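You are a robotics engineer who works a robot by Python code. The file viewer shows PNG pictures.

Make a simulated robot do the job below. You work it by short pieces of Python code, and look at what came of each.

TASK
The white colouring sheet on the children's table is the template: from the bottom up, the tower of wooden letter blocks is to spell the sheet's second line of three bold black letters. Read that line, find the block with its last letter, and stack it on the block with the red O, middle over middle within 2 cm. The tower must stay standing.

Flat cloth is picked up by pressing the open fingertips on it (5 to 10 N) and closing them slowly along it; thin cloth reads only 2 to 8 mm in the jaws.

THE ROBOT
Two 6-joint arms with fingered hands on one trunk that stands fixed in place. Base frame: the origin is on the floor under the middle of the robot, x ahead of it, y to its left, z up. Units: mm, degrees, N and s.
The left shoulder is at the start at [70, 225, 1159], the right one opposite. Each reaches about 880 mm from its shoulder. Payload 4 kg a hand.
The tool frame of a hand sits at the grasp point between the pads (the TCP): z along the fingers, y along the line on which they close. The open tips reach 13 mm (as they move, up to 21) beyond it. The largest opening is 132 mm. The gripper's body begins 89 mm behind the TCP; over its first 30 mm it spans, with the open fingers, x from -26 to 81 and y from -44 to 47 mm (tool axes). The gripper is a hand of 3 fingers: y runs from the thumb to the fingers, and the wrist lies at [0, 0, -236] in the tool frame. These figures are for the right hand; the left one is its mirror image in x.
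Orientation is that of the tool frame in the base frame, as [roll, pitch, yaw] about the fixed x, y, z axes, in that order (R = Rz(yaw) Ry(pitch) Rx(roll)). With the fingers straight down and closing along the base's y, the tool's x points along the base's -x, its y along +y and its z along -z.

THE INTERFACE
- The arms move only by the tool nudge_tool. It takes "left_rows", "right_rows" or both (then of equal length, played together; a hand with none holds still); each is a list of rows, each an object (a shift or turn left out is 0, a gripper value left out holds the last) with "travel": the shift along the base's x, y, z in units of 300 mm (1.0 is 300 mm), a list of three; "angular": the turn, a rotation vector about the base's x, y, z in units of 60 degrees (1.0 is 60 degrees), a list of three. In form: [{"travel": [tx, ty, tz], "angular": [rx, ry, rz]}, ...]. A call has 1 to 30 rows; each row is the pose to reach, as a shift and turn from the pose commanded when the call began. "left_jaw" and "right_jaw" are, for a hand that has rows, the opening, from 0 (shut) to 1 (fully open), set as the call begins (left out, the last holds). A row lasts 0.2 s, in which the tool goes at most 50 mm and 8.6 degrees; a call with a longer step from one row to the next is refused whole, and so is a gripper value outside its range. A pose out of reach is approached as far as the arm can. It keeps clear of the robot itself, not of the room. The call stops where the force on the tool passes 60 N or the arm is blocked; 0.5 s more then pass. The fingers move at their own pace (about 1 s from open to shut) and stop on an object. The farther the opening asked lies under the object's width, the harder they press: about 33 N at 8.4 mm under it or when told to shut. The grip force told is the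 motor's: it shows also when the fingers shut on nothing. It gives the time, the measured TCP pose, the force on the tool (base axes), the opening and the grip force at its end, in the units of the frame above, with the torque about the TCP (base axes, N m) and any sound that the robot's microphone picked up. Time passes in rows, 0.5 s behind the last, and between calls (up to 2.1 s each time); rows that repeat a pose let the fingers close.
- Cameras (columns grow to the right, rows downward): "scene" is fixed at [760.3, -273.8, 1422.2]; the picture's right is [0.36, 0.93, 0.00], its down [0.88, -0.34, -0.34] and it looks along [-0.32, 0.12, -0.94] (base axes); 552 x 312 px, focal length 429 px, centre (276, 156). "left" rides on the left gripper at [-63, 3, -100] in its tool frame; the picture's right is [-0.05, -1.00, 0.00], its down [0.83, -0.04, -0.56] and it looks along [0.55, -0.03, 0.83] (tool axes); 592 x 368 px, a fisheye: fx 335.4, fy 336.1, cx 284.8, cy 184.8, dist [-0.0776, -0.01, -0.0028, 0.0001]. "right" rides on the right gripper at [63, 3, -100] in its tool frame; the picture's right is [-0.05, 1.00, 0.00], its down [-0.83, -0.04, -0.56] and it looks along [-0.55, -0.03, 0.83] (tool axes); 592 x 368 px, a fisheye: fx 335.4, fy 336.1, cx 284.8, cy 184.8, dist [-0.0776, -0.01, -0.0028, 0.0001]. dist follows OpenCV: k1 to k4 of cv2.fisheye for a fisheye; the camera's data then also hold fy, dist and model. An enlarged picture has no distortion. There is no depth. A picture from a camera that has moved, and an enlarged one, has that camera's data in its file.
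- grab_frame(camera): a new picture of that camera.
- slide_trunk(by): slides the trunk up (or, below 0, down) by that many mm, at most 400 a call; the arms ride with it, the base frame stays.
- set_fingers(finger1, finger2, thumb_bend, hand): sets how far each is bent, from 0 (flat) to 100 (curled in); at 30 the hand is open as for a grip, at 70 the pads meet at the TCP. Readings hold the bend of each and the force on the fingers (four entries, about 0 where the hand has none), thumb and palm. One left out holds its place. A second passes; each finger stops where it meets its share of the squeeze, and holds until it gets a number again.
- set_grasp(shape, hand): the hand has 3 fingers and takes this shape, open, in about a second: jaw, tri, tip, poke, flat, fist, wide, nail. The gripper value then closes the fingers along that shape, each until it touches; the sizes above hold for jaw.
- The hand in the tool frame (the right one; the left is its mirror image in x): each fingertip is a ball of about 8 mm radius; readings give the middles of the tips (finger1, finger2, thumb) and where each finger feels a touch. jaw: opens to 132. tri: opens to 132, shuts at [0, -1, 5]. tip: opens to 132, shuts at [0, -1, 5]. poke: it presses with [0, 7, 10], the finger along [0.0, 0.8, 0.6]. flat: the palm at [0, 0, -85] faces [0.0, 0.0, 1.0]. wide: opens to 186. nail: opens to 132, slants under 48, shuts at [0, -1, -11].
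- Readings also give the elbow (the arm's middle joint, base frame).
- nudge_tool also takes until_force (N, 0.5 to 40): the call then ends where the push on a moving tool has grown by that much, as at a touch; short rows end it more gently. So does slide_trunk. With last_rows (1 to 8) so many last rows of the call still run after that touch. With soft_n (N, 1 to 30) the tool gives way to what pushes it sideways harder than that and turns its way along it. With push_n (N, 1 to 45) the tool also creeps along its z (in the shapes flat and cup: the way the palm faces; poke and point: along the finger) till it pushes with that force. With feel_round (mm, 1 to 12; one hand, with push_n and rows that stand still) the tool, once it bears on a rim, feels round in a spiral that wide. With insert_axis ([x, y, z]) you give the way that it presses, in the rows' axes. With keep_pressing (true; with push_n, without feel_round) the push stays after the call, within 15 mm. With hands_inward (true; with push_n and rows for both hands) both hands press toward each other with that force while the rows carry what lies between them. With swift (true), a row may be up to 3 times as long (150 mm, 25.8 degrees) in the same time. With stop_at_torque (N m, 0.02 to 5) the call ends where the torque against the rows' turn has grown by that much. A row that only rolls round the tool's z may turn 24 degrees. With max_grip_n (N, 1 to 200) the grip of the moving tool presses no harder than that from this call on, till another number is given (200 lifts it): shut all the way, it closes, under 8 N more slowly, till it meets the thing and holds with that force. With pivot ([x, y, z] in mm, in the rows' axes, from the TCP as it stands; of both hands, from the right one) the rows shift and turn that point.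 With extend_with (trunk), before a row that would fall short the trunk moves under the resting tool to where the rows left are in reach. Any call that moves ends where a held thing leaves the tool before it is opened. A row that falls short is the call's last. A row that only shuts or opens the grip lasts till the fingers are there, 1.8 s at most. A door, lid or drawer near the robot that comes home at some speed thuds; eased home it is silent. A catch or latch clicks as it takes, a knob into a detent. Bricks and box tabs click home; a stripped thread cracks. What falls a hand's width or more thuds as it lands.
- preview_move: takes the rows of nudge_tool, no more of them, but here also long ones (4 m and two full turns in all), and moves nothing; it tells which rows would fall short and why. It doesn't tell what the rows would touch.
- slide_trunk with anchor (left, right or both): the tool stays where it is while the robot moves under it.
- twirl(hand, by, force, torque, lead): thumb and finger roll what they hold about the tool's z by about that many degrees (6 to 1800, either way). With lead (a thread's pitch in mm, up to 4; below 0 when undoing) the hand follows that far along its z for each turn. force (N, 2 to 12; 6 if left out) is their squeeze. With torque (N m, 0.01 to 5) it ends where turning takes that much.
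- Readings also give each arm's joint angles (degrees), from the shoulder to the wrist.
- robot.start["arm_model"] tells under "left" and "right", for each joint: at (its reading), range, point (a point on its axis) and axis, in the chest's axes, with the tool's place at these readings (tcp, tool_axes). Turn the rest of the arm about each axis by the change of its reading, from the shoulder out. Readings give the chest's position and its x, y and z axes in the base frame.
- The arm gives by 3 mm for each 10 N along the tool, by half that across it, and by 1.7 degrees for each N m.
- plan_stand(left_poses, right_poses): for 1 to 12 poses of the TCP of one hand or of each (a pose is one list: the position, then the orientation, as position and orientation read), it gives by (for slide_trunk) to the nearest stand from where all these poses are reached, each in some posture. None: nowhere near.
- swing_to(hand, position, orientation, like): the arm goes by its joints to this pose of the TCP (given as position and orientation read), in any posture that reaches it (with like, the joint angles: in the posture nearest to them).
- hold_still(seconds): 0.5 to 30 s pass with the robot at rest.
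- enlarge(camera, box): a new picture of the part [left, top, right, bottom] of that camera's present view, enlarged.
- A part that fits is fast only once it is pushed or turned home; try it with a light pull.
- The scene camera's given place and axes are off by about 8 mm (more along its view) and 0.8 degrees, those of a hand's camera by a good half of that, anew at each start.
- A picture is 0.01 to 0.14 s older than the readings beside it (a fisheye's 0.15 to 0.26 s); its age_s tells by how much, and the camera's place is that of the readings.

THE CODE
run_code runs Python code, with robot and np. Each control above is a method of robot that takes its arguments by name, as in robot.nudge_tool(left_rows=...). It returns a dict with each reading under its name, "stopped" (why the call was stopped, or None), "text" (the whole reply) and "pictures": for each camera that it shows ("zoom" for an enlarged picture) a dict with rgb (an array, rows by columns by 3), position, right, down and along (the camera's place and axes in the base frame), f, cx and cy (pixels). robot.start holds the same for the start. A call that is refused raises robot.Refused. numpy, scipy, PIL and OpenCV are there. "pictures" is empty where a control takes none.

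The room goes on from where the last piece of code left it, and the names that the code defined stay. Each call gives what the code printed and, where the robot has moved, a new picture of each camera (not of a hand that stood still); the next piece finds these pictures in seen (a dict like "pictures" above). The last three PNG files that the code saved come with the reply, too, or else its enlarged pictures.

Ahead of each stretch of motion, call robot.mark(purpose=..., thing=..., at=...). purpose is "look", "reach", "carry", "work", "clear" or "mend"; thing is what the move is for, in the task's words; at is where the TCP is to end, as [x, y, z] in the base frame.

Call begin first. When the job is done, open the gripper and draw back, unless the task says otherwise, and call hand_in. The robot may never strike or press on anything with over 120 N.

Request:
begin()

```text
The code runs in /workdir/runs/start0.
time_s: 0.0
left_position: [547.5, 223.8, 727.8]
left_orientation: [-179.9, 0.0, 180.0]
left_force: [-0.5, -0.6, -0.2]
left_torque: [0.01, 0.0, 0.01]
left_opening: 131.8
left_grip_force: 0.1
left_shape: jaw
left_bend: [30.0, 30.0, 30.0]
left_finger forces: [0.1, 0.1, 0.1, 0.0, 0.0, 0.0]
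left_fingertips: [[-12.0, 74.0, 4.6], [11.6, 73.7, 4.2], [0.4, -74.7, 4.1]]
left_joint angles: [112.8, 0.0, 0.0, 90.3, 0.1, -21.4, 89.9]
left_elbow: [379.7, 225.9, 1254.6]
right_position: [382.2, -516.6, 727.8]
right_orientation: [179.9, -0.1, -180.0]
right_force: [-0.5, 0.2, -0.2]
right_torque: [0.0, 0.02, 0.02]
right_opening: 132.1
right_grip_force: 0.1
right_shape: jaw
right_bend: [30.0, 30.0, 30.0]
right_finger forces: [0.0, 0.0, 0.0, 0.1, 0.0, 0.0]
right_fingertips: [[11.1, 74.2, 5.2], [-11.9, 73.5, 5.6], [-0.8, -74.6, 3.8]]
right_joint angles: [146.5, 88.8, 0.0, 100.9, 83.6, 56.0, 103.3]
right_elbow: [97.0, -550.2, 1148.5]
trunk travel left (down, up): [-692.0, 148.0]
chest position: [22.1, 1.6, 1158.2]
chest axes: [[0.9998, 0.0002, -0.0191], [-0.0002, 1.0, 0.0], [0.0191, 0.0, 0.9998]]
at 0 s; pictures: scene, right, left
```

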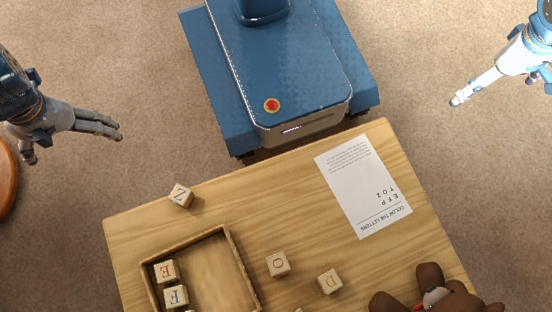

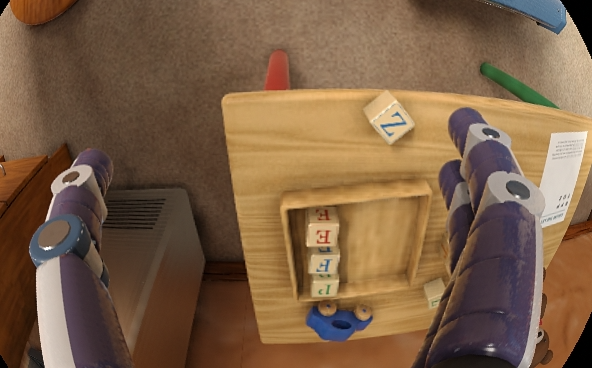

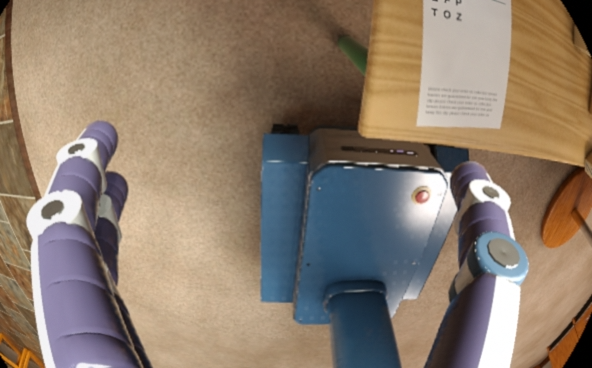

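```python
from PIL import Image
import cv2
print(robot.start.keys())
for k,v in robot.start['pictures'].items():
    print(k,{kk:vv for kk,vv in v.items() if kk!='rgb'})
def save(r,name):
    Image.fromarray(r['pictures']['zoom']['rgb']).save(name)
z1=robot.enlarge(camera='scene',box=[300,125,430,250]); save(z1,'z1.png')
z2=robot.enlarge(camera='scene',box=[240,230,360,312]); save(z2,'z2.png')
z3=robot.enlarge(camera='scene',box=[130,165,240,245]); save(z3,'z3.png')
for z in (z1,z2,z3): print({kk:vv for kk,vv in z['pictures']['zoom'].items() if kk!='rgb'}, z['pictures']['zoom']['rgb'].shape)
```

```text
dict_keys(['stopped', 'text', 'time_s', 'left_position', 'left_orientation', 'left_force', 'left_torque', 'left_opening', 'left_grip_force', 'left_shape', 'left_bend', 'left_finger forces', 'left_fingertips', 'left_joint angles', 'left_elbow', 'right_position', 'right_orientation', 'right_force', 'right_torque', 'right_opening', 'right_grip_force', 'right_shape', 'right_bend', 'right_finger forces', 'right_fingertips', 'right_joint angles', 'right_elbow', 'trunk travel left (down, up)', 'chest position', 'chest axes', 'pictures', 'arm_model'])
scene {'position': array([ 760.3, -273.8, 1422.2]), 'right': array([0.3609, 0.9326, 0.    ]), 'down': array([ 0.8769, -0.3393, -0.3406]), 'along': array([-0.3177,  0.1229, -0.9402]), 'f': 428.6, 'cx': 276.0, 'cy': 156.0, 'age_s': 0.034}
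right {'position': array([ 317.3, -514.9,  829. ]), 'right': array([ 0.0527,  0.9986, -0.002 ]), 'down': array([ 0.8315, -0.0428,  0.5539]), 'along': array([ 0.5531, -0.0308, -0.8325]), 'f': 335.4, 'cx': 284.8, 'cy': 184.8, 'fy': 336.1, 'dist': array([-0.0776, -0.01  , -0.0028,  0.0001]), 'model': 'fisheye', 'age_s': 0.194}
left {'position': array([609.5, 229.6, 827. ]), 'right': array([ 0.0525, -0.9987,  0.0019]), 'down': array([-0.8308, -0.0427,  0.555 ]), 'along': array([-0.5541, -0.0308, -0.8318]), 'f': 335.4, 'cx': 284.8, 'cy': 184.8, 'fy': 336.1, 'dist': array([-0.0776, -0.01  , -0.0028,  0.0001]), 'model': 'fisheye', 'age_s': 0.194}
{'position': array([ 760.3, -273.8, 1422.2]), 'right': array([0.3609, 0.9326, 0.    ]), 'down': array([ 0.8769, -0.3393, -0.3406]), 'along': array([-0.3177,  0.1229, -0.9402]), 'f': 1069.8, 'cx': 53.9, 'cy': 77.4, 'age_s': 0.034} (312, 552, 3)
{'position': array([ 760.3, -273.8, 1422.2]), 'right': array([0.3609, 0.9326, 0.    ]), 'down': array([ 0.8769, -0.3393, -0.3406]), 'along': array([-0.3177,  0.1229, -0.9402]), 'f': 1630.8, 'cx': 184.7, 'cy': -281.6, 'age_s': 0.034} (312, 552, 3)
{'position': array([ 760.3, -273.8, 1422.2]), 'right': array([0.3609, 0.9326, 0.    ]), 'down': array([ 0.8769, -0.3393, -0.3406]), 'along': array([-0.3177,  0.1229, -0.9402]), 'f': 1671.6, 'cx': 630.9, 'cy': -35.1, 'age_s': 0.034} (312, 552, 3)
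at 0 s; pictures: z1.png, z2.png, z3.png
```

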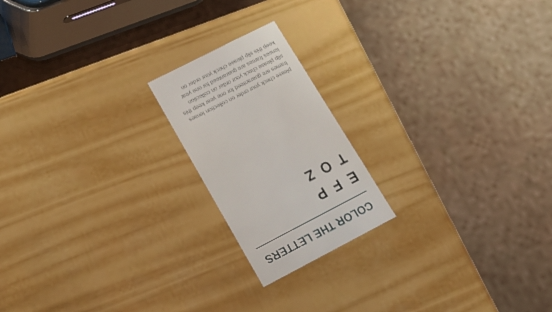

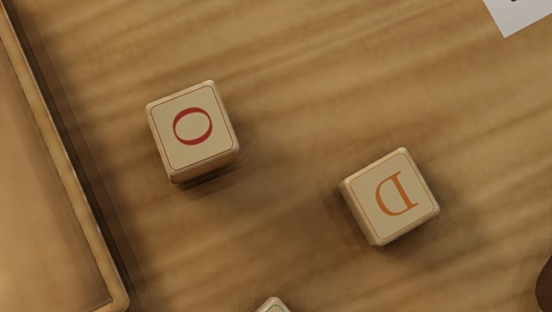

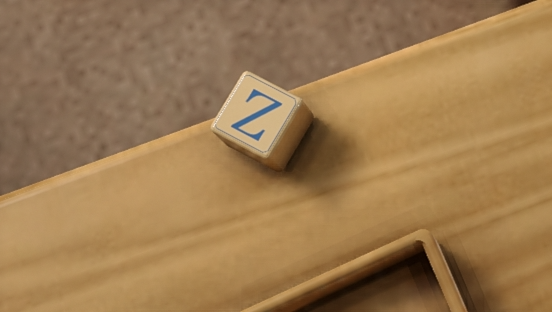

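```python
z4=robot.enlarge(camera='right',box=[345,75,435,155]); save(z4,'z4.png')
z5=robot.enlarge(camera='right',box=[270,170,480,330]); save(z5,'z5.png')
z6=robot.enlarge(camera='left',box=[400,0,530,60]); save(z6,'z6.png')
for z in (z4,z5,z6): print({kk:vv for kk,vv in z['pictures']['zoom'].items() if kk!='rgb'}, z['pictures']['zoom']['rgb'].shape)
```

```text
{'position': array([ 317.3, -514.9,  829. ]), 'right': array([ 0.0527,  0.9986, -0.002 ]), 'down': array([ 0.8315, -0.0428,  0.5539]), 'along': array([ 0.5531, -0.0308, -0.8325]), 'f': 1769.1, 'cx': -322.6, 'cy': 709.2, 'age_s': 0.194} (592, 592, 3)
{'position': array([ 317.3, -514.9,  829. ]), 'right': array([ 0.0527,  0.9986, -0.002 ]), 'down': array([ 0.8315, -0.0428,  0.5539]), 'along': array([ 0.5531, -0.0308, -0.8325]), 'f': 727.2, 'cx': 34.6, 'cy': 107.8, 'age_s': 0.194} (592, 592, 3)
{'position': array([609.5, 229.6, 827. ]), 'right': array([ 0.0525, -0.9987,  0.0019]), 'down': array([-0.8308, -0.0427,  0.555 ]), 'along': array([-0.5541, -0.0308, -0.8318]), 'f': 673.6, 'cx': -260.2, 'cy': 756.8, 'age_s': 0.194} (592, 592, 3)
at 0 s; pictures: z4.png, z5.png, z6.png
```

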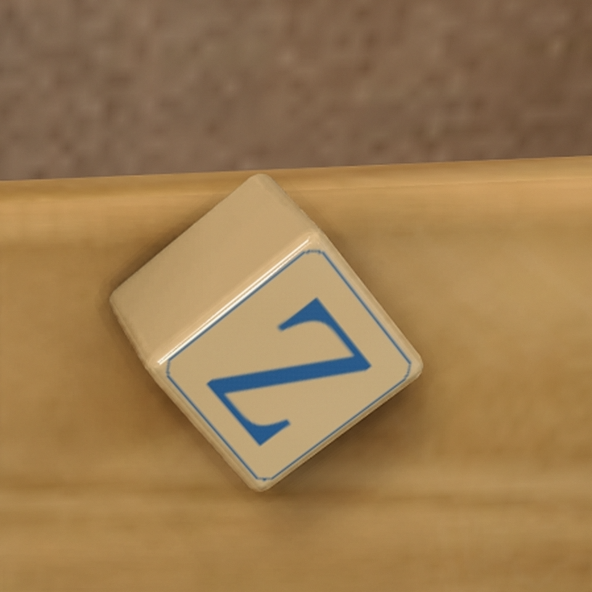

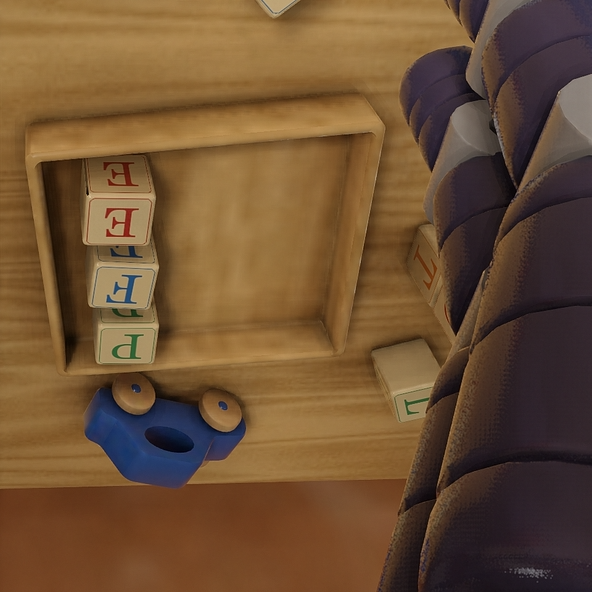

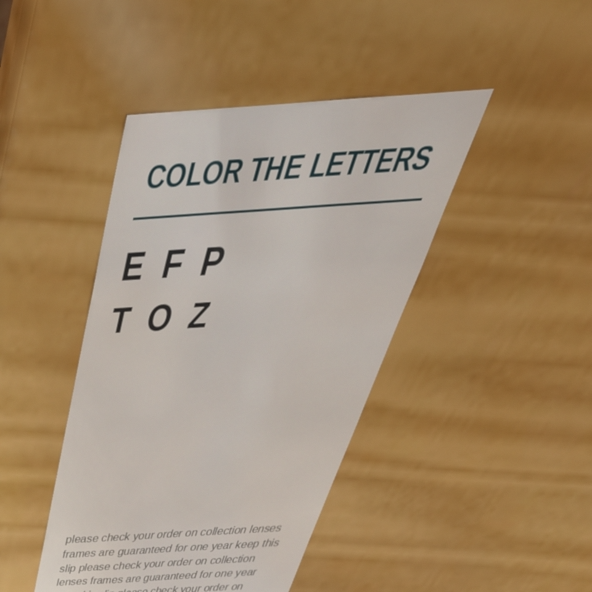

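```python
def ray(p,u,v):
    if p.get('model')=='fisheye':
        K=np.array([[p['f'],0,p['cx']],[0,p['fy'],p['cy']],[0,0,1]])
        x,y=cv2.fisheye.undistortPoints(np.array([[[u,v]]],float),K,np.array(p['dist'],float))[0,0]
    else:
        x=(u-p['cx'])/p['f']; y=(v-p['cy'])/p['f']
    d=x*p['right']+y*p['down']+p['along']
    return np.array(p['position'],float),d/np.linalg.norm(d)
def tri(rs):
    A=np.zeros((3,3));b=np.zeros(3)
    for o,d in rs:
        M=np.eye(3)-np.outer(d,d);A+=M;b+=M@o
    X=np.linalg.solve(A,b)
    return X,[round(float(np.linalg.norm(np.cross(X-o,d))),1) for o,d in rs]
def onz(p,u,v,z):
    o,d=ray(p,u,v);return o+d*(z-o[2])/d[2]
def proj(p,X):
    d=np.array(X,float)-p['position'];c=np.array([d@p['right'],d@p['down'],d@p['along']])
    if p.get('model')=='fisheye':
        K=np.array([[p['f'],0,p['cx']],[0,p['fy'],p['cy']],[0,0,1]])
        return cv2.fisheye.distortPoints(np.array([[c[:2]/c[2]]]),K,np.array(p['dist'],float))[0,0]
    return np.array([p['cx']+p['f']*c[0]/c[2],p['cy']+p['f']*c[1]/c[2]])
Z=lambda z:z['pictures']['zoom']
np.set_printoptions(precision=1,suppress=True)
cs=[(245,70),(304,99),(269,161),(209,126)]
cr=[(316,229),(427,369),(263,495),(150,367)]
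for s in range(4):
    print(s,[tri([ray(Z(z3),*cs[i]),ray(Z(z4),*cr[(i+s)%4])]) for i in range(4)])
# sheet corners
print('sheet')
print(tri([ray(Z(z1),396,216),ray(Z(z6),127,115)]))
print(tri([ray(Z(z1),264,287),ray(Z(z6),494,89)]))
L=robot.start['pictures']['left']
print(tri([ray(Z(z1),274,21),ray(L,417,126)]))
print(tri([ray(Z(z1),148,83),ray(L,501,128)]))
```

```text
0 [(array([ 431.2, -390.8,  493.1]), [8.7, 8.7]), (array([ 460.7, -364.3,  494.3]), [9.1, 9.1]), (array([ 487.6, -393.9,  494.9]), [8.9, 8.9]), (array([ 456.5, -420.2,  496.9]), [9.5, 9.5])]
1 [(array([ 444.5, -383.8,  534.1]), [6.2, 6.2]), (array([ 473.2, -380.6,  508.1]), [28.1, 28.1]), (array([ 475.7, -403.9,  448.4]), [13.6, 13.6]), (array([ 442.9, -405.1,  488.3]), [10.1, 10.1])]
2 [(array([ 455.8, -397.8,  544.8]), [23.0, 23.0]), (array([ 460.8, -389.7,  466.4]), [33.6, 33.6]), (array([ 460.4, -386.2,  436.7]), [8.9, 8.9]), (array([ 455.8, -397.5,  530.6]), [11.8, 11.8])]
3 [(array([ 444.2, -406.5,  509.1]), [27.6, 27.6]), (array([ 446.3, -371.3,  445.6]), [12.1, 12.1]), (array([ 474.3, -378.5,  487.6]), [10.9, 10.9]), (array([ 467.7, -410.8,  535.9]), [5.5, 5.5])]
sheet
(array([676.5,  86.5, 482.8]), [0.9, 0.9])
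(array([691.1, -49.2, 479.7]), [1.1, 1.1])
(array([468.8,  64.2, 483.3]), [3.3, 3.3])
(array([483.3, -71.5, 482.4]), [3.6, 3.6])
at 0 s; pictures: none, as the robot has not moved
```

```python
for zt in (450,460,470,480,490):
    b0=onz(Z(z4),259,171,zt); b3=onz(Z(z4),107,300,zt)
    out=[]
    for b,c in ((b0,cr[0]),(b3,cr[3])):
        out.append(tri([ray(Z(z4),*c),(b,np.array([0,0,1.]))])[0])
    h=np.mean([o[2] for o in out])
    top=np.array([onz(Z(z4),*c,h) for c in cr])
    tops=np.array([onz(Z(z3),*c,h) for c in cs])
    print(zt,b0,b3,np.linalg.norm(b0-b3),out,top.mean(0),[round(np.linalg.norm(top[i]-top[(i+1)%4]),1) for i in range(4)],tops.mean(0),[round(np.linalg.norm(tops[i]-tops[(i+1)%4]),1) for i in range(4)])
co=[(143,104),(214,78),(240,149),(169,176)]
for h in (540,560,580):
    t=np.array([onz(Z(z2),*c,h) for c in co]);print(t.mean(0),[round(np.linalg.norm(t[i]-t[(i+1)%4]),1) for i in range(4)],t[1]-t[0])
z7=robot.enlarge(camera='scene',box=[250,240,310,290]); save(z7,'z7.png')
z8=robot.enlarge(camera='scene',box=[150,172,210,222]); save(z8,'z8.png')
z9=robot.enlarge(camera='scene',box=[0,90,140,180]); save(z9,'z9.png')
```

```text
450 [ 437.4 -397.4  450. ] [ 464.6 -427.5  450. ] 40.5690505099907 [array([ 437.2, -397.2,  489.2]), array([ 464.4, -427.1,  489.3])] [ 465.8 -398.4  489.3] [np.float64(40.7), np.float64(40.2), np.float64(40.6), np.float64(40.2)] [ 452.3 -385.4  489.3] [np.float64(39.4), np.float64(40.5), np.float64(41.4), np.float64(38.0)]
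460 [ 434.2 -400.5  460. ] [ 460.7 -429.8  460. ] 39.49862701368485 [array([ 434. , -400.3,  498.1]), array([ 460.5, -429.4,  498.3])] [ 461.9 -401.5  498.2] [np.float64(39.6), np.float64(39.2), np.float64(39.5), np.float64(39.1)] [ 455.3 -384.3  498.2] [np.float64(39.1), np.float64(40.1), np.float64(41.0), np.float64(37.6)]
470 [ 431.1 -403.6  470. ] [ 456.8 -432.1  470. ] 38.428203517379046 [array([ 430.9, -403.4,  507.1]), array([ 456.6, -431.7,  507.3])] [ 458.  -404.5  507.2] [np.float64(38.6), np.float64(38.1), np.float64(38.5), np.float64(38.1)] [ 458.2 -383.2  507.2] [np.float64(38.7), np.float64(39.7), np.float64(40.6), np.float64(37.2)]
480 [ 427.9 -406.7  480. ] [ 453.  -434.4  480. ] 37.35778002107324 [array([ 427.7, -406.5,  516.1]), array([ 452.7, -434. ,  516.2])] [ 454.1 -407.6  516.1] [np.float64(37.5), np.float64(37.0), np.float64(37.4), np.float64(37.0)] [ 461.2 -382.1  516.1] [np.float64(38.3), np.float64(39.3), np.float64(40.2), np.float64(36.9)]
490 [ 424.7 -409.8  490. ] [ 449.1 -436.7  490. ] 36.28735652476743 [array([ 424.6, -409.6,  525. ]), array([ 448.8, -436.4,  525.2])] [ 450.1 -410.7  525.1] [np.float64(36.4), np.float64(36.0), np.float64(36.3), np.float64(36.0)] [ 464.2 -381.1  525.1] [np.float64(37.9), np.float64(38.9), np.float64(39.8), np.float64(36.5)]
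[ 677.  -237.8  540. ] [np.float64(40.1), np.float64(39.1), np.float64(39.7), np.float64(39.4)] [ 1.  40.1  0. ]
[ 678.9 -238.6  560. ] [np.float64(39.2), np.float64(38.2), np.float64(38.8), np.float64(38.5)] [ 0.9 39.2  0. ]
[ 680.8 -239.4  580. ] [np.float64(38.3), np.float64(37.3), np.float64(37.9), np.float64(37.6)] [ 0.9 38.3  0. ]
at 0 s; pictures: z7.png, z8.png, z9.png
```

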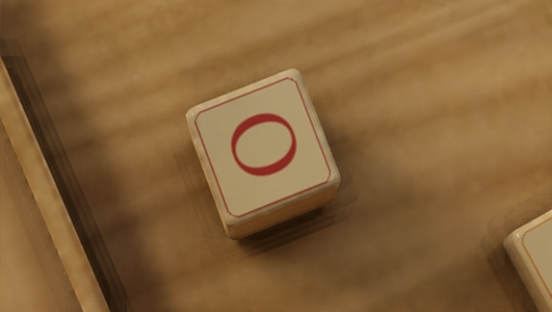

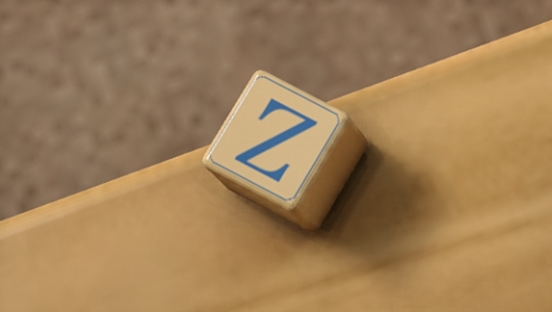

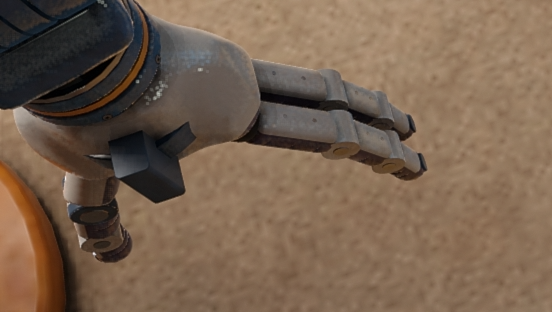

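```python
from scipy.spatial.transform import Rotation as Rot
def Rm(o): return Rot.from_euler('xyz',o,degrees=True).as_matrix()
def tips(r,h): return np.array(r[h+'_position'])+np.array(r[h+'_fingertips'])@Rm(r[h+'_orientation']).T
def draw(p,pts,name,rad=8):
    im=p['rgb'].copy()
    for X in pts:
        u,v=proj(p,X); dep=np.linalg.norm(np.array(X)-p['position'])
        cv2.circle(im,(int(round(u)),int(round(v))),2,(255,0,0),-1)
        if rad: cv2.circle(im,(int(round(u)),int(round(v))),int(p['f']*rad/dep),(0,255,0),1)
    Image.fromarray(im).save(name)
S=robot.start
za=robot.enlarge(camera='scene',box=[10,105,135,175]); draw(Z(za),tips(S,'right'),'a.png')
zb=robot.enlarge(camera='scene',box=[435,40,552,120]); draw(Z(zb),tips(S,'left'),'b.png')
draw(S['pictures']['right'],tips(S,'right'),'c.png')
print(tips(S,'right'),tips(S,'left'))
print(robot.plan_stand(right_poses=[[460,-398,495,180,0,132],[680,-245,580,180,0,180],[680,-245,680,180,0,180]])['text'])
```

```text
[[ 371.1 -442.4  722.7]
 [ 394.1 -443.1  722.3]
 [ 383.  -591.2  723.9]] [[559.5 297.8 723.1]
 [535.9 297.5 723.5]
 [547.1 149.1 723.8]]
by: None
at 0 s; pictures: scene, a.png, b.png, c.png
```

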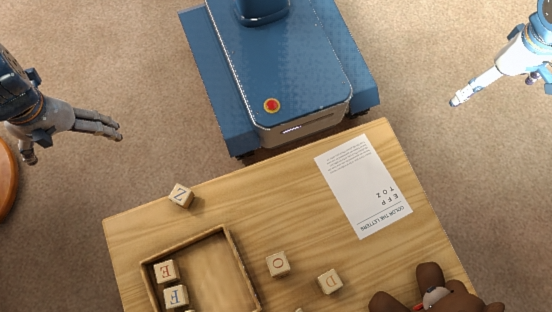

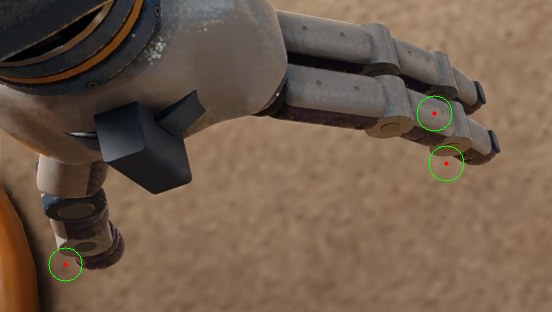

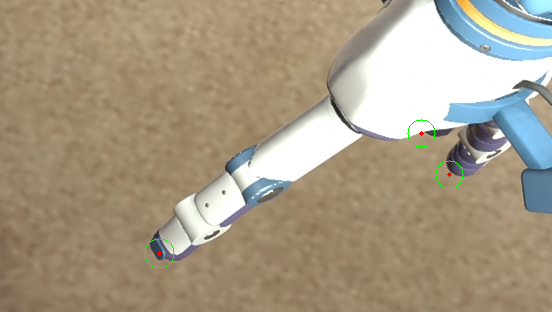

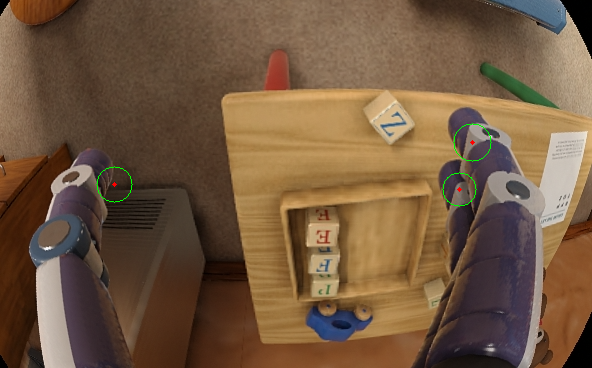

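```python
import json
np.set_printoptions(precision=2,suppress=True)
print(json.dumps(S['arm_model']['right'],default=lambda o:np.array(o).tolist()))
for p in ([460,-398,495,180,0,132],[460,-398,495,180,0,221],[680,-245,580,180,0,180],[680,-245,640,180,0,180],[680,-245,580,180,0,270],[680,-245,580,180,0,90]):
    print(p,robot.plan_stand(right_poses=[p])['text'])
```

```text
{"at": [146.46, 88.84, 0.0, 100.95, 83.63, 55.98, 103.3], "range": [[-66.0, 170.0], [-23.0, 147.0], [0.0, 0.0], [2.0, 144.0], [-164.0, 164.0], [-115.0, 115.0], [-172.0, 172.0]], "point": [[47.9, -155.0, 1.4], [47.9, -225.0, 1.4], [48.9, -321.7, 3.0], [76.7, -547.5, -9.2], [165.8, -557.6, -65.6], [344.2, -516.6, -180.0], [346.2, -516.7, -235.0]], "axis": [[0.0, -1.0, 0.0], [0.8439, 0.0, -0.5365], [0.0, 0.0, 0.0], [0.5364, 0.0204, 0.8437], [0.8265, 0.1898, -0.53], [-0.2294, 0.9733, -0.0092], [0.0363, -0.0009, -0.9993]], "slides": [false, false, false, false, false, false, false], "tcp": [352.8, -516.8, -416.2], "tool_axes": [[-0.9993, 0.0005, -0.0363], [0.0005, 1.0, -0.0008], [0.0363, -0.0009, -0.9993]]}
[460, -398, 495, 180, 0, 132] by: -200.0
[460, -398, 495, 180, 0, 221] by: -200.0
[680, -245, 580, 180, 0, 180] by: None
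[680, -245, 640, 180, 0, 180] by: -300.0
[680, -245, 580, 180, 0, 270] by: None
[680, -245, 580, 180, 0, 90] by: None
at 0 s; pictures: scene
```

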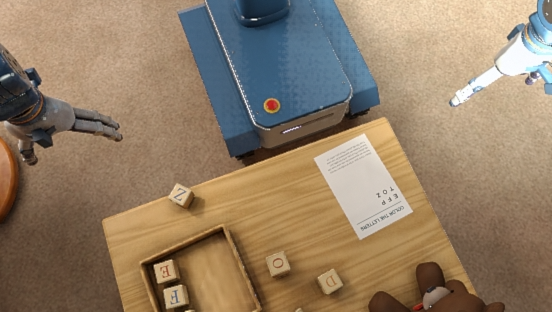

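```python
for t in (15,20,25):
    print(t,robot.plan_stand(right_poses=[[460,-401,490,180,t,132],[680,-250,570,180,t,180],[670,-250,640,180,t,180]])['text'])
def rows_to(r,way,hand='right',step=30,astep=6.5,ease=True,n=None,cmd=None):
    """rows along a smooth path through way=[(pos,R),...] from the commanded pose"""
    p0,R0=cmd
    P=[np.array(p0,float)]+[np.array(w[0],float) for w in way]
    Rs=Rot.from_matrix([R0]+[w[1] for w in way])
    from scipy.spatial.transform import Slerp
    from scipy.interpolate import PchipInterpolator
    seg=[max(np.linalg.norm(P[i+1]-P[i])/step,np.degrees((Rs[i+1]*Rs[i].inv()).magnitude())/astep,1e-3) for i in range(len(way))]
    s=np.r_[0,np.cumsum(seg)]
    if n is None: n=int(np.ceil(s[-1]*(1.25 if ease else 1)))
    u=np.arange(1,n+1)/n
    if ease: u=0.5*u+0.5*(3*u**2-2*u**3)
    u=np.clip(u*s[-1],0,s[-1])
    f=PchipInterpolator(s,np.array(P)); sl=Slerp(s,Rs)
    return [{'travel':((f(x)-P[0])/300).tolist(),'angular':(np.degrees((sl(x)*Rs[0].inv()).as_rotvec())/60).tolist()} for x in u]
cmd=(np.array(S['right_position']),Rm(S['right_orientation']))
Rg=Rm([180,20,132])
pre=np.array([460,-401,490])-Rg[:,2]*85
print(pre)
print(robot.preview_move(right_rows=rows_to(None,[(pre+[0,0,140],Rg)],cmd=cmd))['text'])
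```

```text
15 by: -300.0
20 by: -300.0
25 by: -300.0
[ 440.55 -379.4   569.87]
right hand would fall short: row 6, 7, 8, 9, 10 (row 6: joint 6 at its end (1 is at the shoulder); short by 20.0 mm and 7.0 degrees; another posture of the arm reaches the last pose; with extend_with the robot looks for a place from which the rows are in reach)
right fingertips at the last pose, as now bent (base frame): [[486.0, -324.0, 703.0], [501.0, -340.0, 712.0], [382.0, -431.0, 709.0]]
at 0 s; pictures: scene
```

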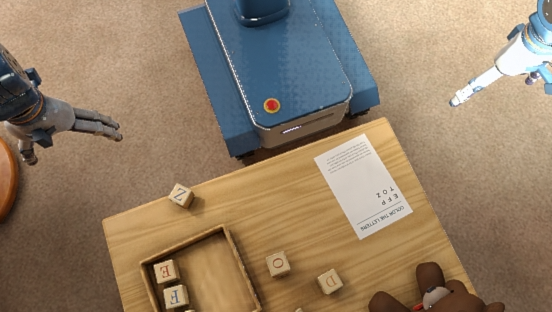

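```python
from scipy.optimize import least_squares
AM=S['arm_model']['right']
CP=np.array(S['chest position']); CA=np.array(S['chest axes']).T
q0=np.array(AM['at']); lo=np.array(AM['range'])[:,0]; hi=np.array(AM['range'])[:,1]
act=[0,1,3,4,5,6]
def fk(q,dz=0,full=False):
    R=np.eye(3);t=np.zeros(3);pts=[]
    for i in range(7):
        a=np.array(AM['axis'][i]);p=np.array(AM['point'][i])
        pts.append(CP+[0,0,dz]+CA@(R@p+t))
        if i==2: continue
        Ri=Rot.from_rotvec(a/np.linalg.norm(a)*np.radians(q[i]-q0[i])).as_matrix()
        t=t+R@(p-Ri@p);R=R@Ri
    X=CP+[0,0,dz]+CA@(R@np.array(AM['tcp'])+t); RR=CA@R@np.array(AM['tool_axes']).T
    return (X,RR,pts) if full else (X,RR)
print(fk(q0))
def ik(X,R,dz,qs):
    def res(x):
        q=q0.copy();q[act]=x;Y,Q=fk(q,dz)
        return np.r_[Y-X,200*Rot.from_matrix(Q@R.T).as_rotvec()]
    s=least_squares(res,np.clip(qs[act],lo[act]+.01,hi[act]-.01),bounds=(lo[act],hi[act]))
    q=q0.copy();q[act]=s.x
    return q,np.linalg.norm(s.fun)
def track(way,dz,n=8,q=None,start=None):
    q=q0.copy() if q is None else q
    p,R=(cmd[0]+[0,0,dz],cmd[1]) if start is None else start
    out=[]
    for X,Q in way:
        rv=Rot.from_matrix(Q@R.T).as_rotvec();w=0
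        for k in range(1,n+1):
            q,e=ik(p+(np.array(X)-p)*k/n,Rot.from_rotvec(rv*k/n).as_matrix()@R,dz,q);w=max(w,e)
        p,R=np.array(X,float),Q
        out.append((q.round(0),round(w,1),fk(q,dz,True)[2][3].round(0)))
    return out
for dz in (-120,-170):
  for yg,yp,t in ((132,180,20),(132,180,10),(222,180,20),(222,180,10)):
    Rg=Rm([180,t,yg]);Rp=Rm([180,t,yp]);g=np.array([460,-401,490.])
    print(dz,yg,yp,t)
    for o in track([(g-Rg[:,2]*85,Rg),(g,Rg),(g+[0,0,110],Rg),([680,-250,620],Rp),([680,-250,570],Rp)],dz,n=4): print('   ',o)
```

```text
(array([ 366.98, -515.13,  735.34]), array([[-1.  ,  0.  ,  0.02],
       [ 0.  ,  1.  , -0.  ],
       [-0.02, -0.  , -1.  ]]))
-120 132 180 20
    (array([170., 147.,   0., 114.,  19.,  86., 149.]), np.float64(21.7), array([  53., -399.,  767.]))
    (array([170., 147.,   0.,  99.,  23.,  70., 143.]), np.float64(41.9), array([  53., -399.,  767.]))
    (array([170., 143.,   0., 116.,  19.,  85., 151.]), np.float64(33.5), array([  55., -417.,  779.]))
    (array([170., 147.,   0., 111.,  36.,  49.,  98.]), np.float64(183.9), array([  53., -399.,  767.]))
    (array([170., 147.,   0., 106.,  41.,  47.,  93.]), np.float64(189.9), array([  53., -399.,  767.]))
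-120 132 180 10
    (array([170., 141.,   0., 112.,  29.,  84., 151.]), np.float64(35.2), array([  56., -425.,  785.]))
    (array([170., 147.,   0.,  98.,  27.,  72., 143.]), np.float64(44.3), array([  53., -399.,  767.]))
    (array([170., 134.,   0., 113.,  36.,  83., 154.]), np.float64(41.0), array([  61., -454.,  812.]))
    (array([170., 147.,   0., 112.,  36.,  53., 100.]), np.float64(203.5), array([  53., -399.,  767.]))
    (array([170., 147.,   0., 107.,  40.,  51.,  96.]), np.float64(207.5), array([  53., -399.,  767.]))
-120 222 180 20
    (array([169., 126.,   0.,  97.,  65.,  68.,  51.]), np.float64(0.0), array([  64., -483.,  845.]))
    (array([170., 140.,   0.,  90.,  54.,  61.,  44.]), np.float64(23.6), array([  57., -430.,  790.]))
    (array([170., 125.,   0., 103.,  65.,  68.,  56.]), np.float64(19.3), array([  68., -489.,  853.]))
    (array([170., 147.,   0., 111.,  36.,  49.,  98.]), np.float64(183.9), array([  53., -399.,  767.]))
    (array([170., 147.,   0., 106.,  41.,  47.,  93.]), np.float64(189.9), array([  53., -399.,  767.]))
-120 222 180 10
    (array([170., 129.,   0., 103.,  55.,  74.,  57.]), np.float64(25.2), array([  64., -474.,  833.]))
    (array([170., 142.,   0.,  94.,  43.,  67.,  49.]), np.float64(40.4), array([  55., -421.,  783.]))
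    (array([170., 126.,   0., 106.,  57.,  74.,  61.]), np.float64(37.3), array([  67., -485.,  848.]))
    (array([170., 147.,   0., 112.,  36.,  53., 100.]), np.float64(203.5), array([  53., -399.,  767.]))
    (array([170., 147.,   0., 107.,  40.,  51.,  96.]), np.float64(207.5), array([  53., -399.,  767.]))
-170 132 180 20
    (array([120.,  31.,   0., 103., 113.,  20., 172.]), np.float64(56.1), array([ 326., -388., 1100.]))
    (array([103.,  27.,   0.,  90., 117.,  11., 172.]), np.float64(54.2), array([ 358., -368., 1025.]))
    (array([125.,  35.,   0., 104., 109.,  24., 172.]), np.float64(47.3), array([ 305., -407., 1117.]))
    (array([112.,   1.,   0.,  76., 164.,  14., 104.]), np.float64(26.0), array([ 381., -232., 1079.]))
    (array([104.,   1.,   0.,  70., 164.,  12., 104.]), np.float64(14.7), array([ 390., -231., 1037.]))
-170 132 180 10
    (array([121.,  34.,   0., 104., 112.,  20., 172.]), np.float64(19.6), array([ 316., -402., 1100.]))
    (array([104.,  28.,   0.,  92., 117.,  10., 172.]), np.float64(18.7), array([ 354., -374., 1029.]))
    (array([126.,  36.,   0., 105., 110.,  24., 172.]), np.float64(15.2), array([ 299., -414., 1116.]))
    (array([109.,  -0.,   0.,  67., 164.,  29., 104.]), np.float64(30.4), array([ 385., -221., 1063.]))
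    (array([101.,  -0.,   0.,  61., 164.,  27., 104.]), np.float64(29.9), array([ 392., -221., 1021.]))
-170 222 180 20
    (array([128.,  65.,   0., 103., 122.,  17.,  48.]), np.float64(0.0), array([ 197., -515., 1051.]))
    (array([104.,  42.,   0.,  92.,  58., -12., 129.]), np.float64(20.6), array([ 308., -441., 1017.]))
    (array([122.,  56.,   0.,  98.,   3., -15., 172.]), np.float64(39.8), array([ 240., -490., 1060.]))
    (array([112.,   1.,   0.,  76., 164.,  14., 104.]), np.float64(18.2), array([ 381., -232., 1079.]))
    (array([104.,   1.,   0.,  70., 164.,  12., 104.]), np.float64(14.7), array([ 390., -231., 1037.]))
-170 222 180 10
    (array([124.,  49.,   0., 102., 125.,  19.,  58.]), np.float64(0.0), array([ 261., -467., 1082.]))
    (array([106.,  36.,   0.,  94., 164.,   6.,  29.]), np.float64(10.6), array([ 330., -411., 1032.]))
    (array([128.,  48.,   0., 104., 125.,  22.,  59.]), np.float64(0.0), array([ 258., -463., 1099.]))
    (array([109.,  -0.,   0.,  67., 164.,  29., 104.]), np.float64(30.4), array([ 385., -221., 1063.]))
    (array([101.,  -0.,   0.,  61., 164.,  27., 104.]), np.float64(29.9), array([ 392., -221., 1021.]))
at 0 s; pictures: none, as the robot has not moved
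```

```python
import time
AX=[np.array(a)/max(np.linalg.norm(a),1e-9) for a in AM['axis']]; PT=[np.array(p) for p in AM['point']]
TC=np.array(AM['tcp']);TA=np.array(AM['tool_axes']).T
def rod(a,th):
    K=np.array([[0,-a[2],a[1]],[a[2],0,-a[0]],[-a[1],a[0],0]]);return np.eye(3)+np.sin(th)*K+(1-np.cos(th))*K@K
def fkJ(q,dz):
    R=CA.copy();t=CP+np.array([0,0,dz]);ax=[];pt=[]
    for i in act:
        ax.append(R@AX[i]);pt.append(R@PT[i]+t)
        Ri=rod(AX[i],np.radians(q[i]-q0[i]));t=t+R@(PT[i]-Ri@PT[i]);R=R@Ri
    X=R@TC+t;RR=R@TA
    ax=np.array(ax);pt=np.array(pt)
    J=np.r_[np.cross(ax,X-pt).T,200*ax.T]
    return X,RR,J,pt
def ik2(X,R,dz,q,it=25,lam=10,clip=True):
    q=q.copy()
    for _ in range(it):
        Y,Q,J,_p=fkJ(q,dz)
        e=np.r_[X-Y,200*cv2.Rodrigues(R@Q.T)[0].ravel()]
        if np.linalg.norm(e)<0.3:break
        d=np.degrees(J.T@np.linalg.solve(J@J.T+lam**2*np.eye(6),e))
        d*=min(1,15/np.abs(d).max())
        q[act]+=d
        if clip:q=np.clip(q,lo,hi)
    return q,np.linalg.norm(e)
rng=np.random.default_rng(0)
def allik(X,R,dz):
    sol=[]
    for q5,q6 in ((0,-30),(0,30),(120,30),(-120,30),(120,-30),(-120,-30)):
        q,e=ik2(np.array(X,float),R,dz,np.array([110,20,0,85,q5,q6,60.]),it=60,lam=3,clip=False)
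        q=(q+180)%360-180
        if e<1 and not any(np.abs(q-s).max()<3 for s in sol): sol.append(q)
    return [(s.round(0).astype(int).tolist(),'ok' if ((s>=lo-1e-6)&(s<=hi+1e-6)).all() else 'X') for s in sol]
for dz in (-170,-260):
  for t in (0,20,40):
    print('dz',dz,'tilt',t)
    for y in (132,222): print('  grasp',y,allik([460,-401,490],Rm([180,t,y]),dz))
    for y in (180,270): print('  place',y,allik([680,-250,570],Rm([180,t,y]),dz))
```

```text
dz -170 tilt 0
  grasp 132 [([104, 29, 0, 88, -25, -15, -46], 'ok'), ([104, 29, 0, 88, 155, 15, 134], 'ok')]
  grasp 222 [([104, 29, 0, 88, -25, -15, -136], 'ok'), ([104, 29, 0, 88, 155, 15, 44], 'ok')]
  place 180 [([86, 2, 0, 26, 0, -60, -93], 'ok'), ([86, 2, 0, 26, -180, 60, 87], 'X')]
  place 270 [([86, 2, 0, 26, 0, -60, 177], 'X'), ([86, 2, 0, 26, -180, 60, -3], 'X')]
dz -170 tilt 20
  grasp 132 [([103, 24, 0, 102, -143, -22, 76], 'ok'), ([103, 24, 0, 102, 37, 22, -104], 'ok')]
  grasp 222 [([104, 42, 0, 92, 58, -12, 129], 'ok'), ([104, 42, 0, 92, -122, 12, -51], 'ok')]
  place 180 [([103, 3, 0, 68, 2, -16, -95], 'ok'), ([103, 3, 0, 68, -179, 16, 85], 'X')]
  place 270 []
dz -170 tilt 40
  grasp 132 [([95, 14, 0, 106, -150, -50, 96], 'ok'), ([95, 14, 0, 106, 30, 50, -84], 'ok')]
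  grasp 222 [([96, 49, 0, 87, 79, -36, 102], 'ok'), ([96, 49, 0, 87, -101, 36, -78], 'ok')]
  place 180 [([104, 4, 0, 84, 175, -20, 91], 'X'), ([104, 4, 0, 84, -5, 20, -89], 'ok')]
  place 270 []
dz -260 tilt 0
  grasp 132 [([121, 36, 0, 99, -47, -24, -29], 'ok'), ([121, 36, 0, 99, 133, 24, 151], 'ok')]
  grasp 222 [([121, 36, 0, 99, -47, -24, -119], 'ok'), ([121, 36, 0, 99, 133, 24, 61], 'ok')]
  place 180 [([103, 3, 0, 43, -1, -60, -92], 'ok'), ([103, 3, 0, 43, 179, 60, 88], 'X')]
  place 270 [([103, 3, 0, 43, -1, -60, 178], 'X'), ([103, 3, 0, 43, 179, 60, -2], 'X')]
dz -260 tilt 20
  grasp 132 [([121, 32, 0, 113, -125, -27, 52], 'ok'), ([121, 32, 0, 113, 55, 27, -128], 'ok')]
  grasp 222 [([126, 56, 0, 103, -45, -14, -138], 'ok'), ([126, 56, 0, 103, 135, 14, 42], 'ok')]
  place 180 [([116, 4, 0, 76, -1, -20, -92], 'ok'), ([116, 4, 0, 76, 179, 20, 88], 'X')]
  place 270 [([98, 10, 0, 35, 20, -68, 161], 'ok'), ([98, 10, 0, 35, -160, 68, -19], 'ok')]
dz -260 tilt 40
  grasp 132 [([112, 20, 0, 120, -148, -51, 87], 'ok'), ([112, 20, 0, 120, 32, 51, -93], 'ok')]
  grasp 222 [([126, 72, 0, 101, 14, -15, 150], 'ok'), ([126, 72, 0, 101, -166, 15, -30], 'X')]
  place 180 [([119, 5, 0, 94, 177, -15, 89], 'X'), ([119, 5, 0, 94, -3, 15, -91], 'ok')]
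  place 270 []
at 0 s; pictures: none, as the robot has not moved
```

```python
def sim(rows,cmd,dz,q):
    out=[]
    for r in rows:
        X=cmd[0]+np.array(r['travel'])*300;R=Rot.from_rotvec(np.radians(np.array(r['angular'])*60)).as_matrix()@cmd[1]
        q,e=ik2(X-off,R,dz,q);out.append((q.round(0).astype(int).tolist(),round(float(e),1)))
    return q,out
off=np.array(S['right_position'])-fk(q0)[0]
T=40
Rg=Rm([180,-T,-47.5]);Rp=Rm([180,-T,0])
g=np.array([461,-401,490.])
above=np.array([455,-395,715.])
rows1=rows_to(None,[(above,Rg)],cmd=cmd,astep=7.5)
print(len(rows1))
q,o=sim(rows1,cmd,0,q0.copy())
for x in o: print(x)
print(robot.preview_move(right_rows=rows1)['text'])
dz=-130
c=(above+[0,0,dz],Rg)
for way in ([(g,Rg)],[(g+[0,0,70],Rg),([570,-325,620],Rm([180,-T,-24])),([670,-250,615],Rp)],[([670,-250,570],Rp)],[([620,-250,680],Rp)]):
    rr=rows_to(None,way,cmd=c);q,o=sim(rr,c,dz,q);c=(np.array(way[-1][0],float),way[-1][1]);print(o[::3],o[-1])
```

```text
23
([137, 76, 0, 101, 92, 46, 103], 0.1)
([134, 72, 0, 101, 93, 43, 102], 0.0)
([132, 68, 0, 102, 93, 41, 101], 0.0)
([129, 64, 0, 103, 91, 39, 101], 0.0)
([127, 60, 0, 104, 90, 38, 101], 0.0)
([126, 56, 0, 105, 87, 37, 101], 0.0)
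([124, 53, 0, 106, 84, 36, 102], 0.0)
([122, 49, 0, 108, 80, 36, 103], 0.0)
([121, 45, 0, 109, 76, 35, 104], 0.0)
([119, 41, 0, 110, 72, 36, 105], 0.0)
([118, 38, 0, 111, 67, 36, 106], 0.0)
([116, 34, 0, 112, 62, 37, 106], 0.0)
([115, 31, 0, 114, 58, 38, 107], 0.0)
([114, 29, 0, 115, 54, 40, 107], 0.0)
([113, 26, 0, 115, 50, 42, 106], 0.0)
([112, 24, 0, 116, 46, 43, 106], 0.0)
([111, 22, 0, 117, 43, 45, 104], 0.0)
([110, 21, 0, 118, 40, 47, 103], 0.0)
([109, 20, 0, 118, 37, 49, 101], 0.0)
([108, 19, 0, 119, 35, 51, 99], 0.0)
([108, 18, 0, 119, 32, 52, 97], 0.0)
([107, 18, 0, 119, 30, 53, 95], 0.2)
([107, 18, 0, 120, 29, 54, 93], 0.2)
every row is in reach
right fingertips at the last pose, as now bent (base frame): [[406.0, -455.0, 721.0], [393.0, -441.0, 706.0], [509.0, -347.0, 715.0]]
[([103, 17, 0, 116, 28, 54, 95], 0.0), ([89, 13, 0, 102, 28, 51, 100], 0.0)] ([89, 13, 0, 102, 28, 51, 100], 0.0)
[([92, 14, 0, 105, 28, 52, 99], 0.0), ([103, 18, 0, 115, 27, 53, 94], 0.0), ([111, 16, 0, 117, 22, 48, 86], 0.0), ([112, 8, 0, 108, 17, 37, 84], 0.0), ([110, 5, 0, 98, 4, 28, 86], 0.0)] ([108, 4, 0, 92, -4, 24, 90], 0.0)
[([104, 4, 0, 89, -4, 25, 90], 0.0)] ([100, 4, 0, 85, -4, 25, 91], 0.0)
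[([103, 4, 0, 89, -4, 26, 90], 0.0), ([116, 5, 0, 104, -3, 28, 87], 0.0)] ([122, 6, 0, 110, -2, 28, 86], 0.0)
at 0 s; pictures: scene
```

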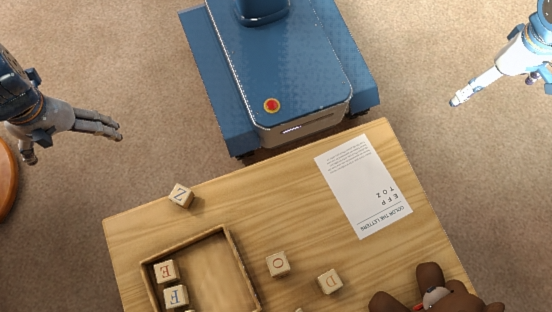

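```python
T=38
Rg=Rm([180,-T,-47.5]);Rp=Rm([180,-T,0])
above=np.array([459,-399,715.])
rows1=rows_to(None,[(above,Rg)],cmd=cmd,astep=7.5)
robot.mark(purpose='reach',thing='block with the letter Z',at=[461,-401,490])
r1=robot.nudge_tool(right_rows=rows1,right_jaw=0.65)
cmd=(above,Rg)
print(r1['text'])
```

```text
time_s: 5.8
left_position: [546.3, 224.3, 727.6]
left_orientation: [-179.9, -0.1, 180.0]
left_force: [-0.1, -0.8, 0.1]
left_torque: [0.02, 0.02, 0.0]
left_opening: 131.8
left_grip_force: 0.1
left_shape: jaw
left_bend: [30.0, 30.0, 30.0]
left_finger forces: [0.0, 0.0, 0.1, 0.1, 0.1, 0.0]
left_fingertips: [[-12.0, 74.0, 4.6], [11.6, 73.7, 4.2], [0.4, -74.7, 4.1]]
left_joint angles: [112.8, 0.0, 0.0, 90.3, 0.1, -21.5, 89.9]
left_elbow: [380.1, 222.9, 1257.3]
right_position: [455.8, -399.7, 717.3]
right_orientation: [-179.6, -36.8, -47.4]
right_force: [-0.1, 1.0, 0.2]
right_torque: [0.0, 0.01, 0.01]
right_opening: 83.3
right_grip_force: 0.0
right_shape: jaw
right_bend: [44.0, 44.0, 45.0]
right_finger forces: [0.0, 0.1, 0.0, 0.0, 0.0, 0.0]
right_fingertips: [[12.3, 51.6, 5.0], [-12.1, 51.3, 4.4], [0.5, -51.8, 3.8]]
right_joint angles: [108.9, 21.8, 0.0, 119.7, 26.7, 51.4, 90.5]
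right_elbow: [360.7, -344.8, 1228.9]
right joints allow a turn about the tool's z of: [80.0, -260.0]
trunk travel left (down, up): [-692.0, 148.0]
chest position: [21.6, 1.6, 1158.2]
chest axes: [[0.9998, 0.0001, -0.0191], [-0.0001, 1.0, 0.0001], [0.0191, -0.0001, 0.9998]]
at 6 s; pictures: scene, right
```

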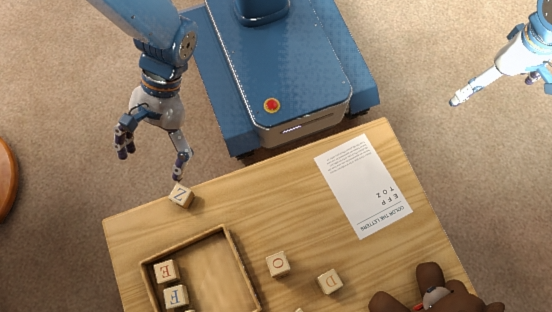

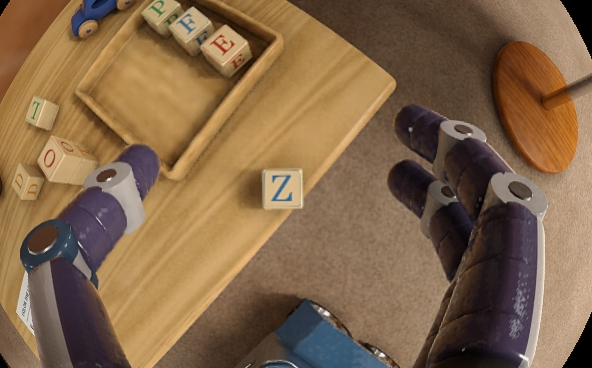

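```python
P1=seen['right']
print({k:v for k,v in P1.items() if k!='rgb'})
y1=robot.enlarge(camera='right',box=[242,150,322,230]); save(y1,'y1.png')
y2=robot.enlarge(camera='right',box=[10,110,110,210]); save(y2,'y2.png')
im=cv2.resize(P1['rgb'],None,fx=2,fy=2,interpolation=cv2.INTER_CUBIC)
for X in tips(r1,'right'):
    u,v=proj(P1,X)*2+0.5;cv2.circle(im,(int(u),int(v)),int(2*335*8/np.linalg.norm(X-P1['position'])),(0,255,0),1)
Image.fromarray(im).save('y3.png')
for z in (y1,y2): print({kk:vv for kk,vv in Z(z).items() if kk!='rgb'})
```

```text
{'position': array([ 446.1, -395.8,  835.7]), 'right': array([-0.76, -0.65, -0.04]), 'down': array([-0.65,  0.76, -0.05]), 'along': array([ 0.06, -0.02, -1.  ]), 'f': 335.4, 'cx': 284.8, 'cy': 184.8, 'fy': 336.1, 'dist': array([-0.08, -0.01, -0.  ,  0.  ]), 'model': 'fisheye', 'age_s': 0.187}
{'position': array([ 446.1, -395.8,  835.7]), 'right': array([-0.76, -0.65, -0.04]), 'down': array([-0.65,  0.76, -0.05]), 'along': array([ 0.06, -0.02, -1.  ]), 'f': 2208.4, 'cx': 315.0, 'cy': 260.8, 'age_s': 0.187}
{'position': array([ 446.1, -395.8,  835.7]), 'right': array([-0.76, -0.65, -0.04]), 'down': array([-0.65,  0.76, -0.05]), 'along': array([ 0.06, -0.02, -1.  ]), 'f': 888.1, 'cx': 1117.5, 'cy': 398.4, 'age_s': 0.187}
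at 6 s; pictures: y1.png, y2.png, y3.png
```

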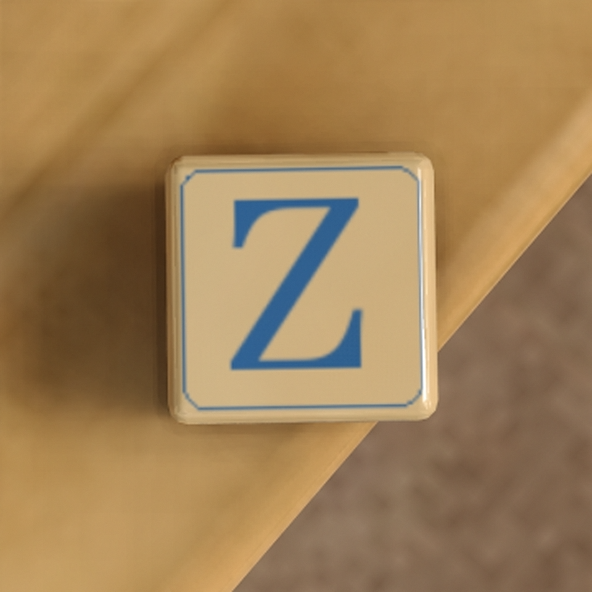

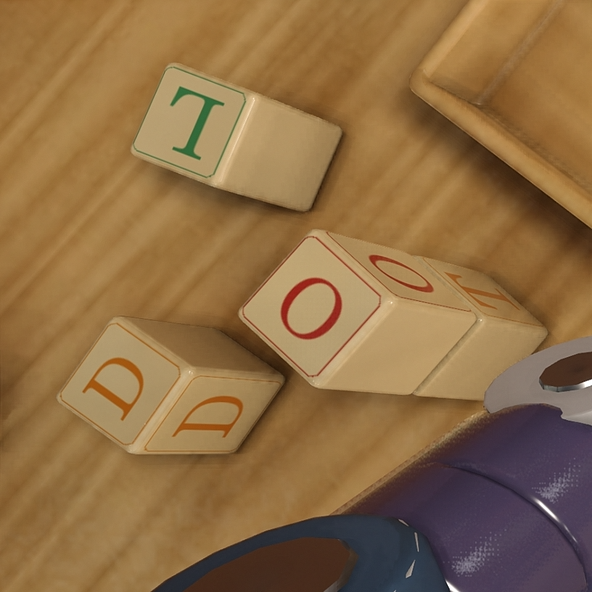

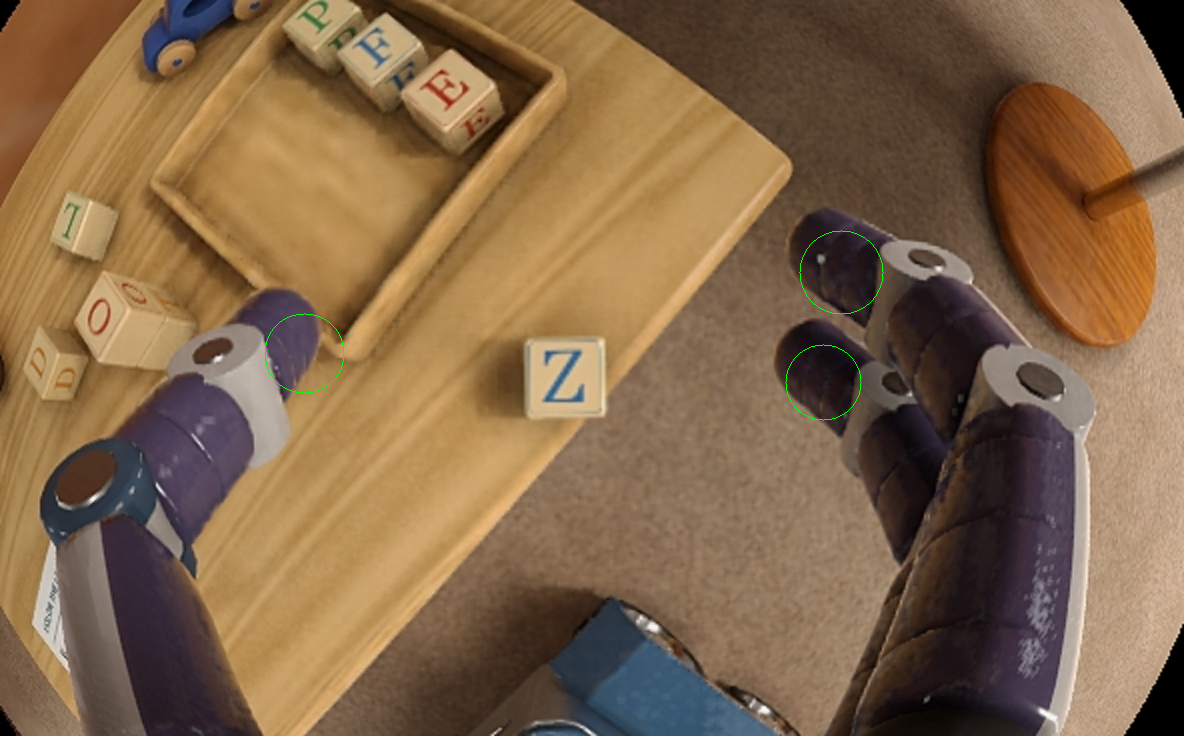

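```python
w1=robot.enlarge(camera='scene',box=[160,178,202,214]); 
w2=robot.enlarge(camera='scene',box=[145,252,205,312]); 
w3=robot.enlarge(camera='scene',box=[305,260,357,302]); 
def boost(z,n):
    im=Z(z)['rgb'].astype(float);im=255*(im/255)**0.6
    Image.fromarray(cv2.resize(im.clip(0,255).astype(np.uint8),None,fx=1.8,fy=1.8,interpolation=cv2.INTER_CUBIC)).save(n)
boost(w1,'w1.png');boost(w2,'w2.png');boost(w3,'w3.png')
```

```text
at 6 s; pictures: w1.png, w2.png, w3.png
```

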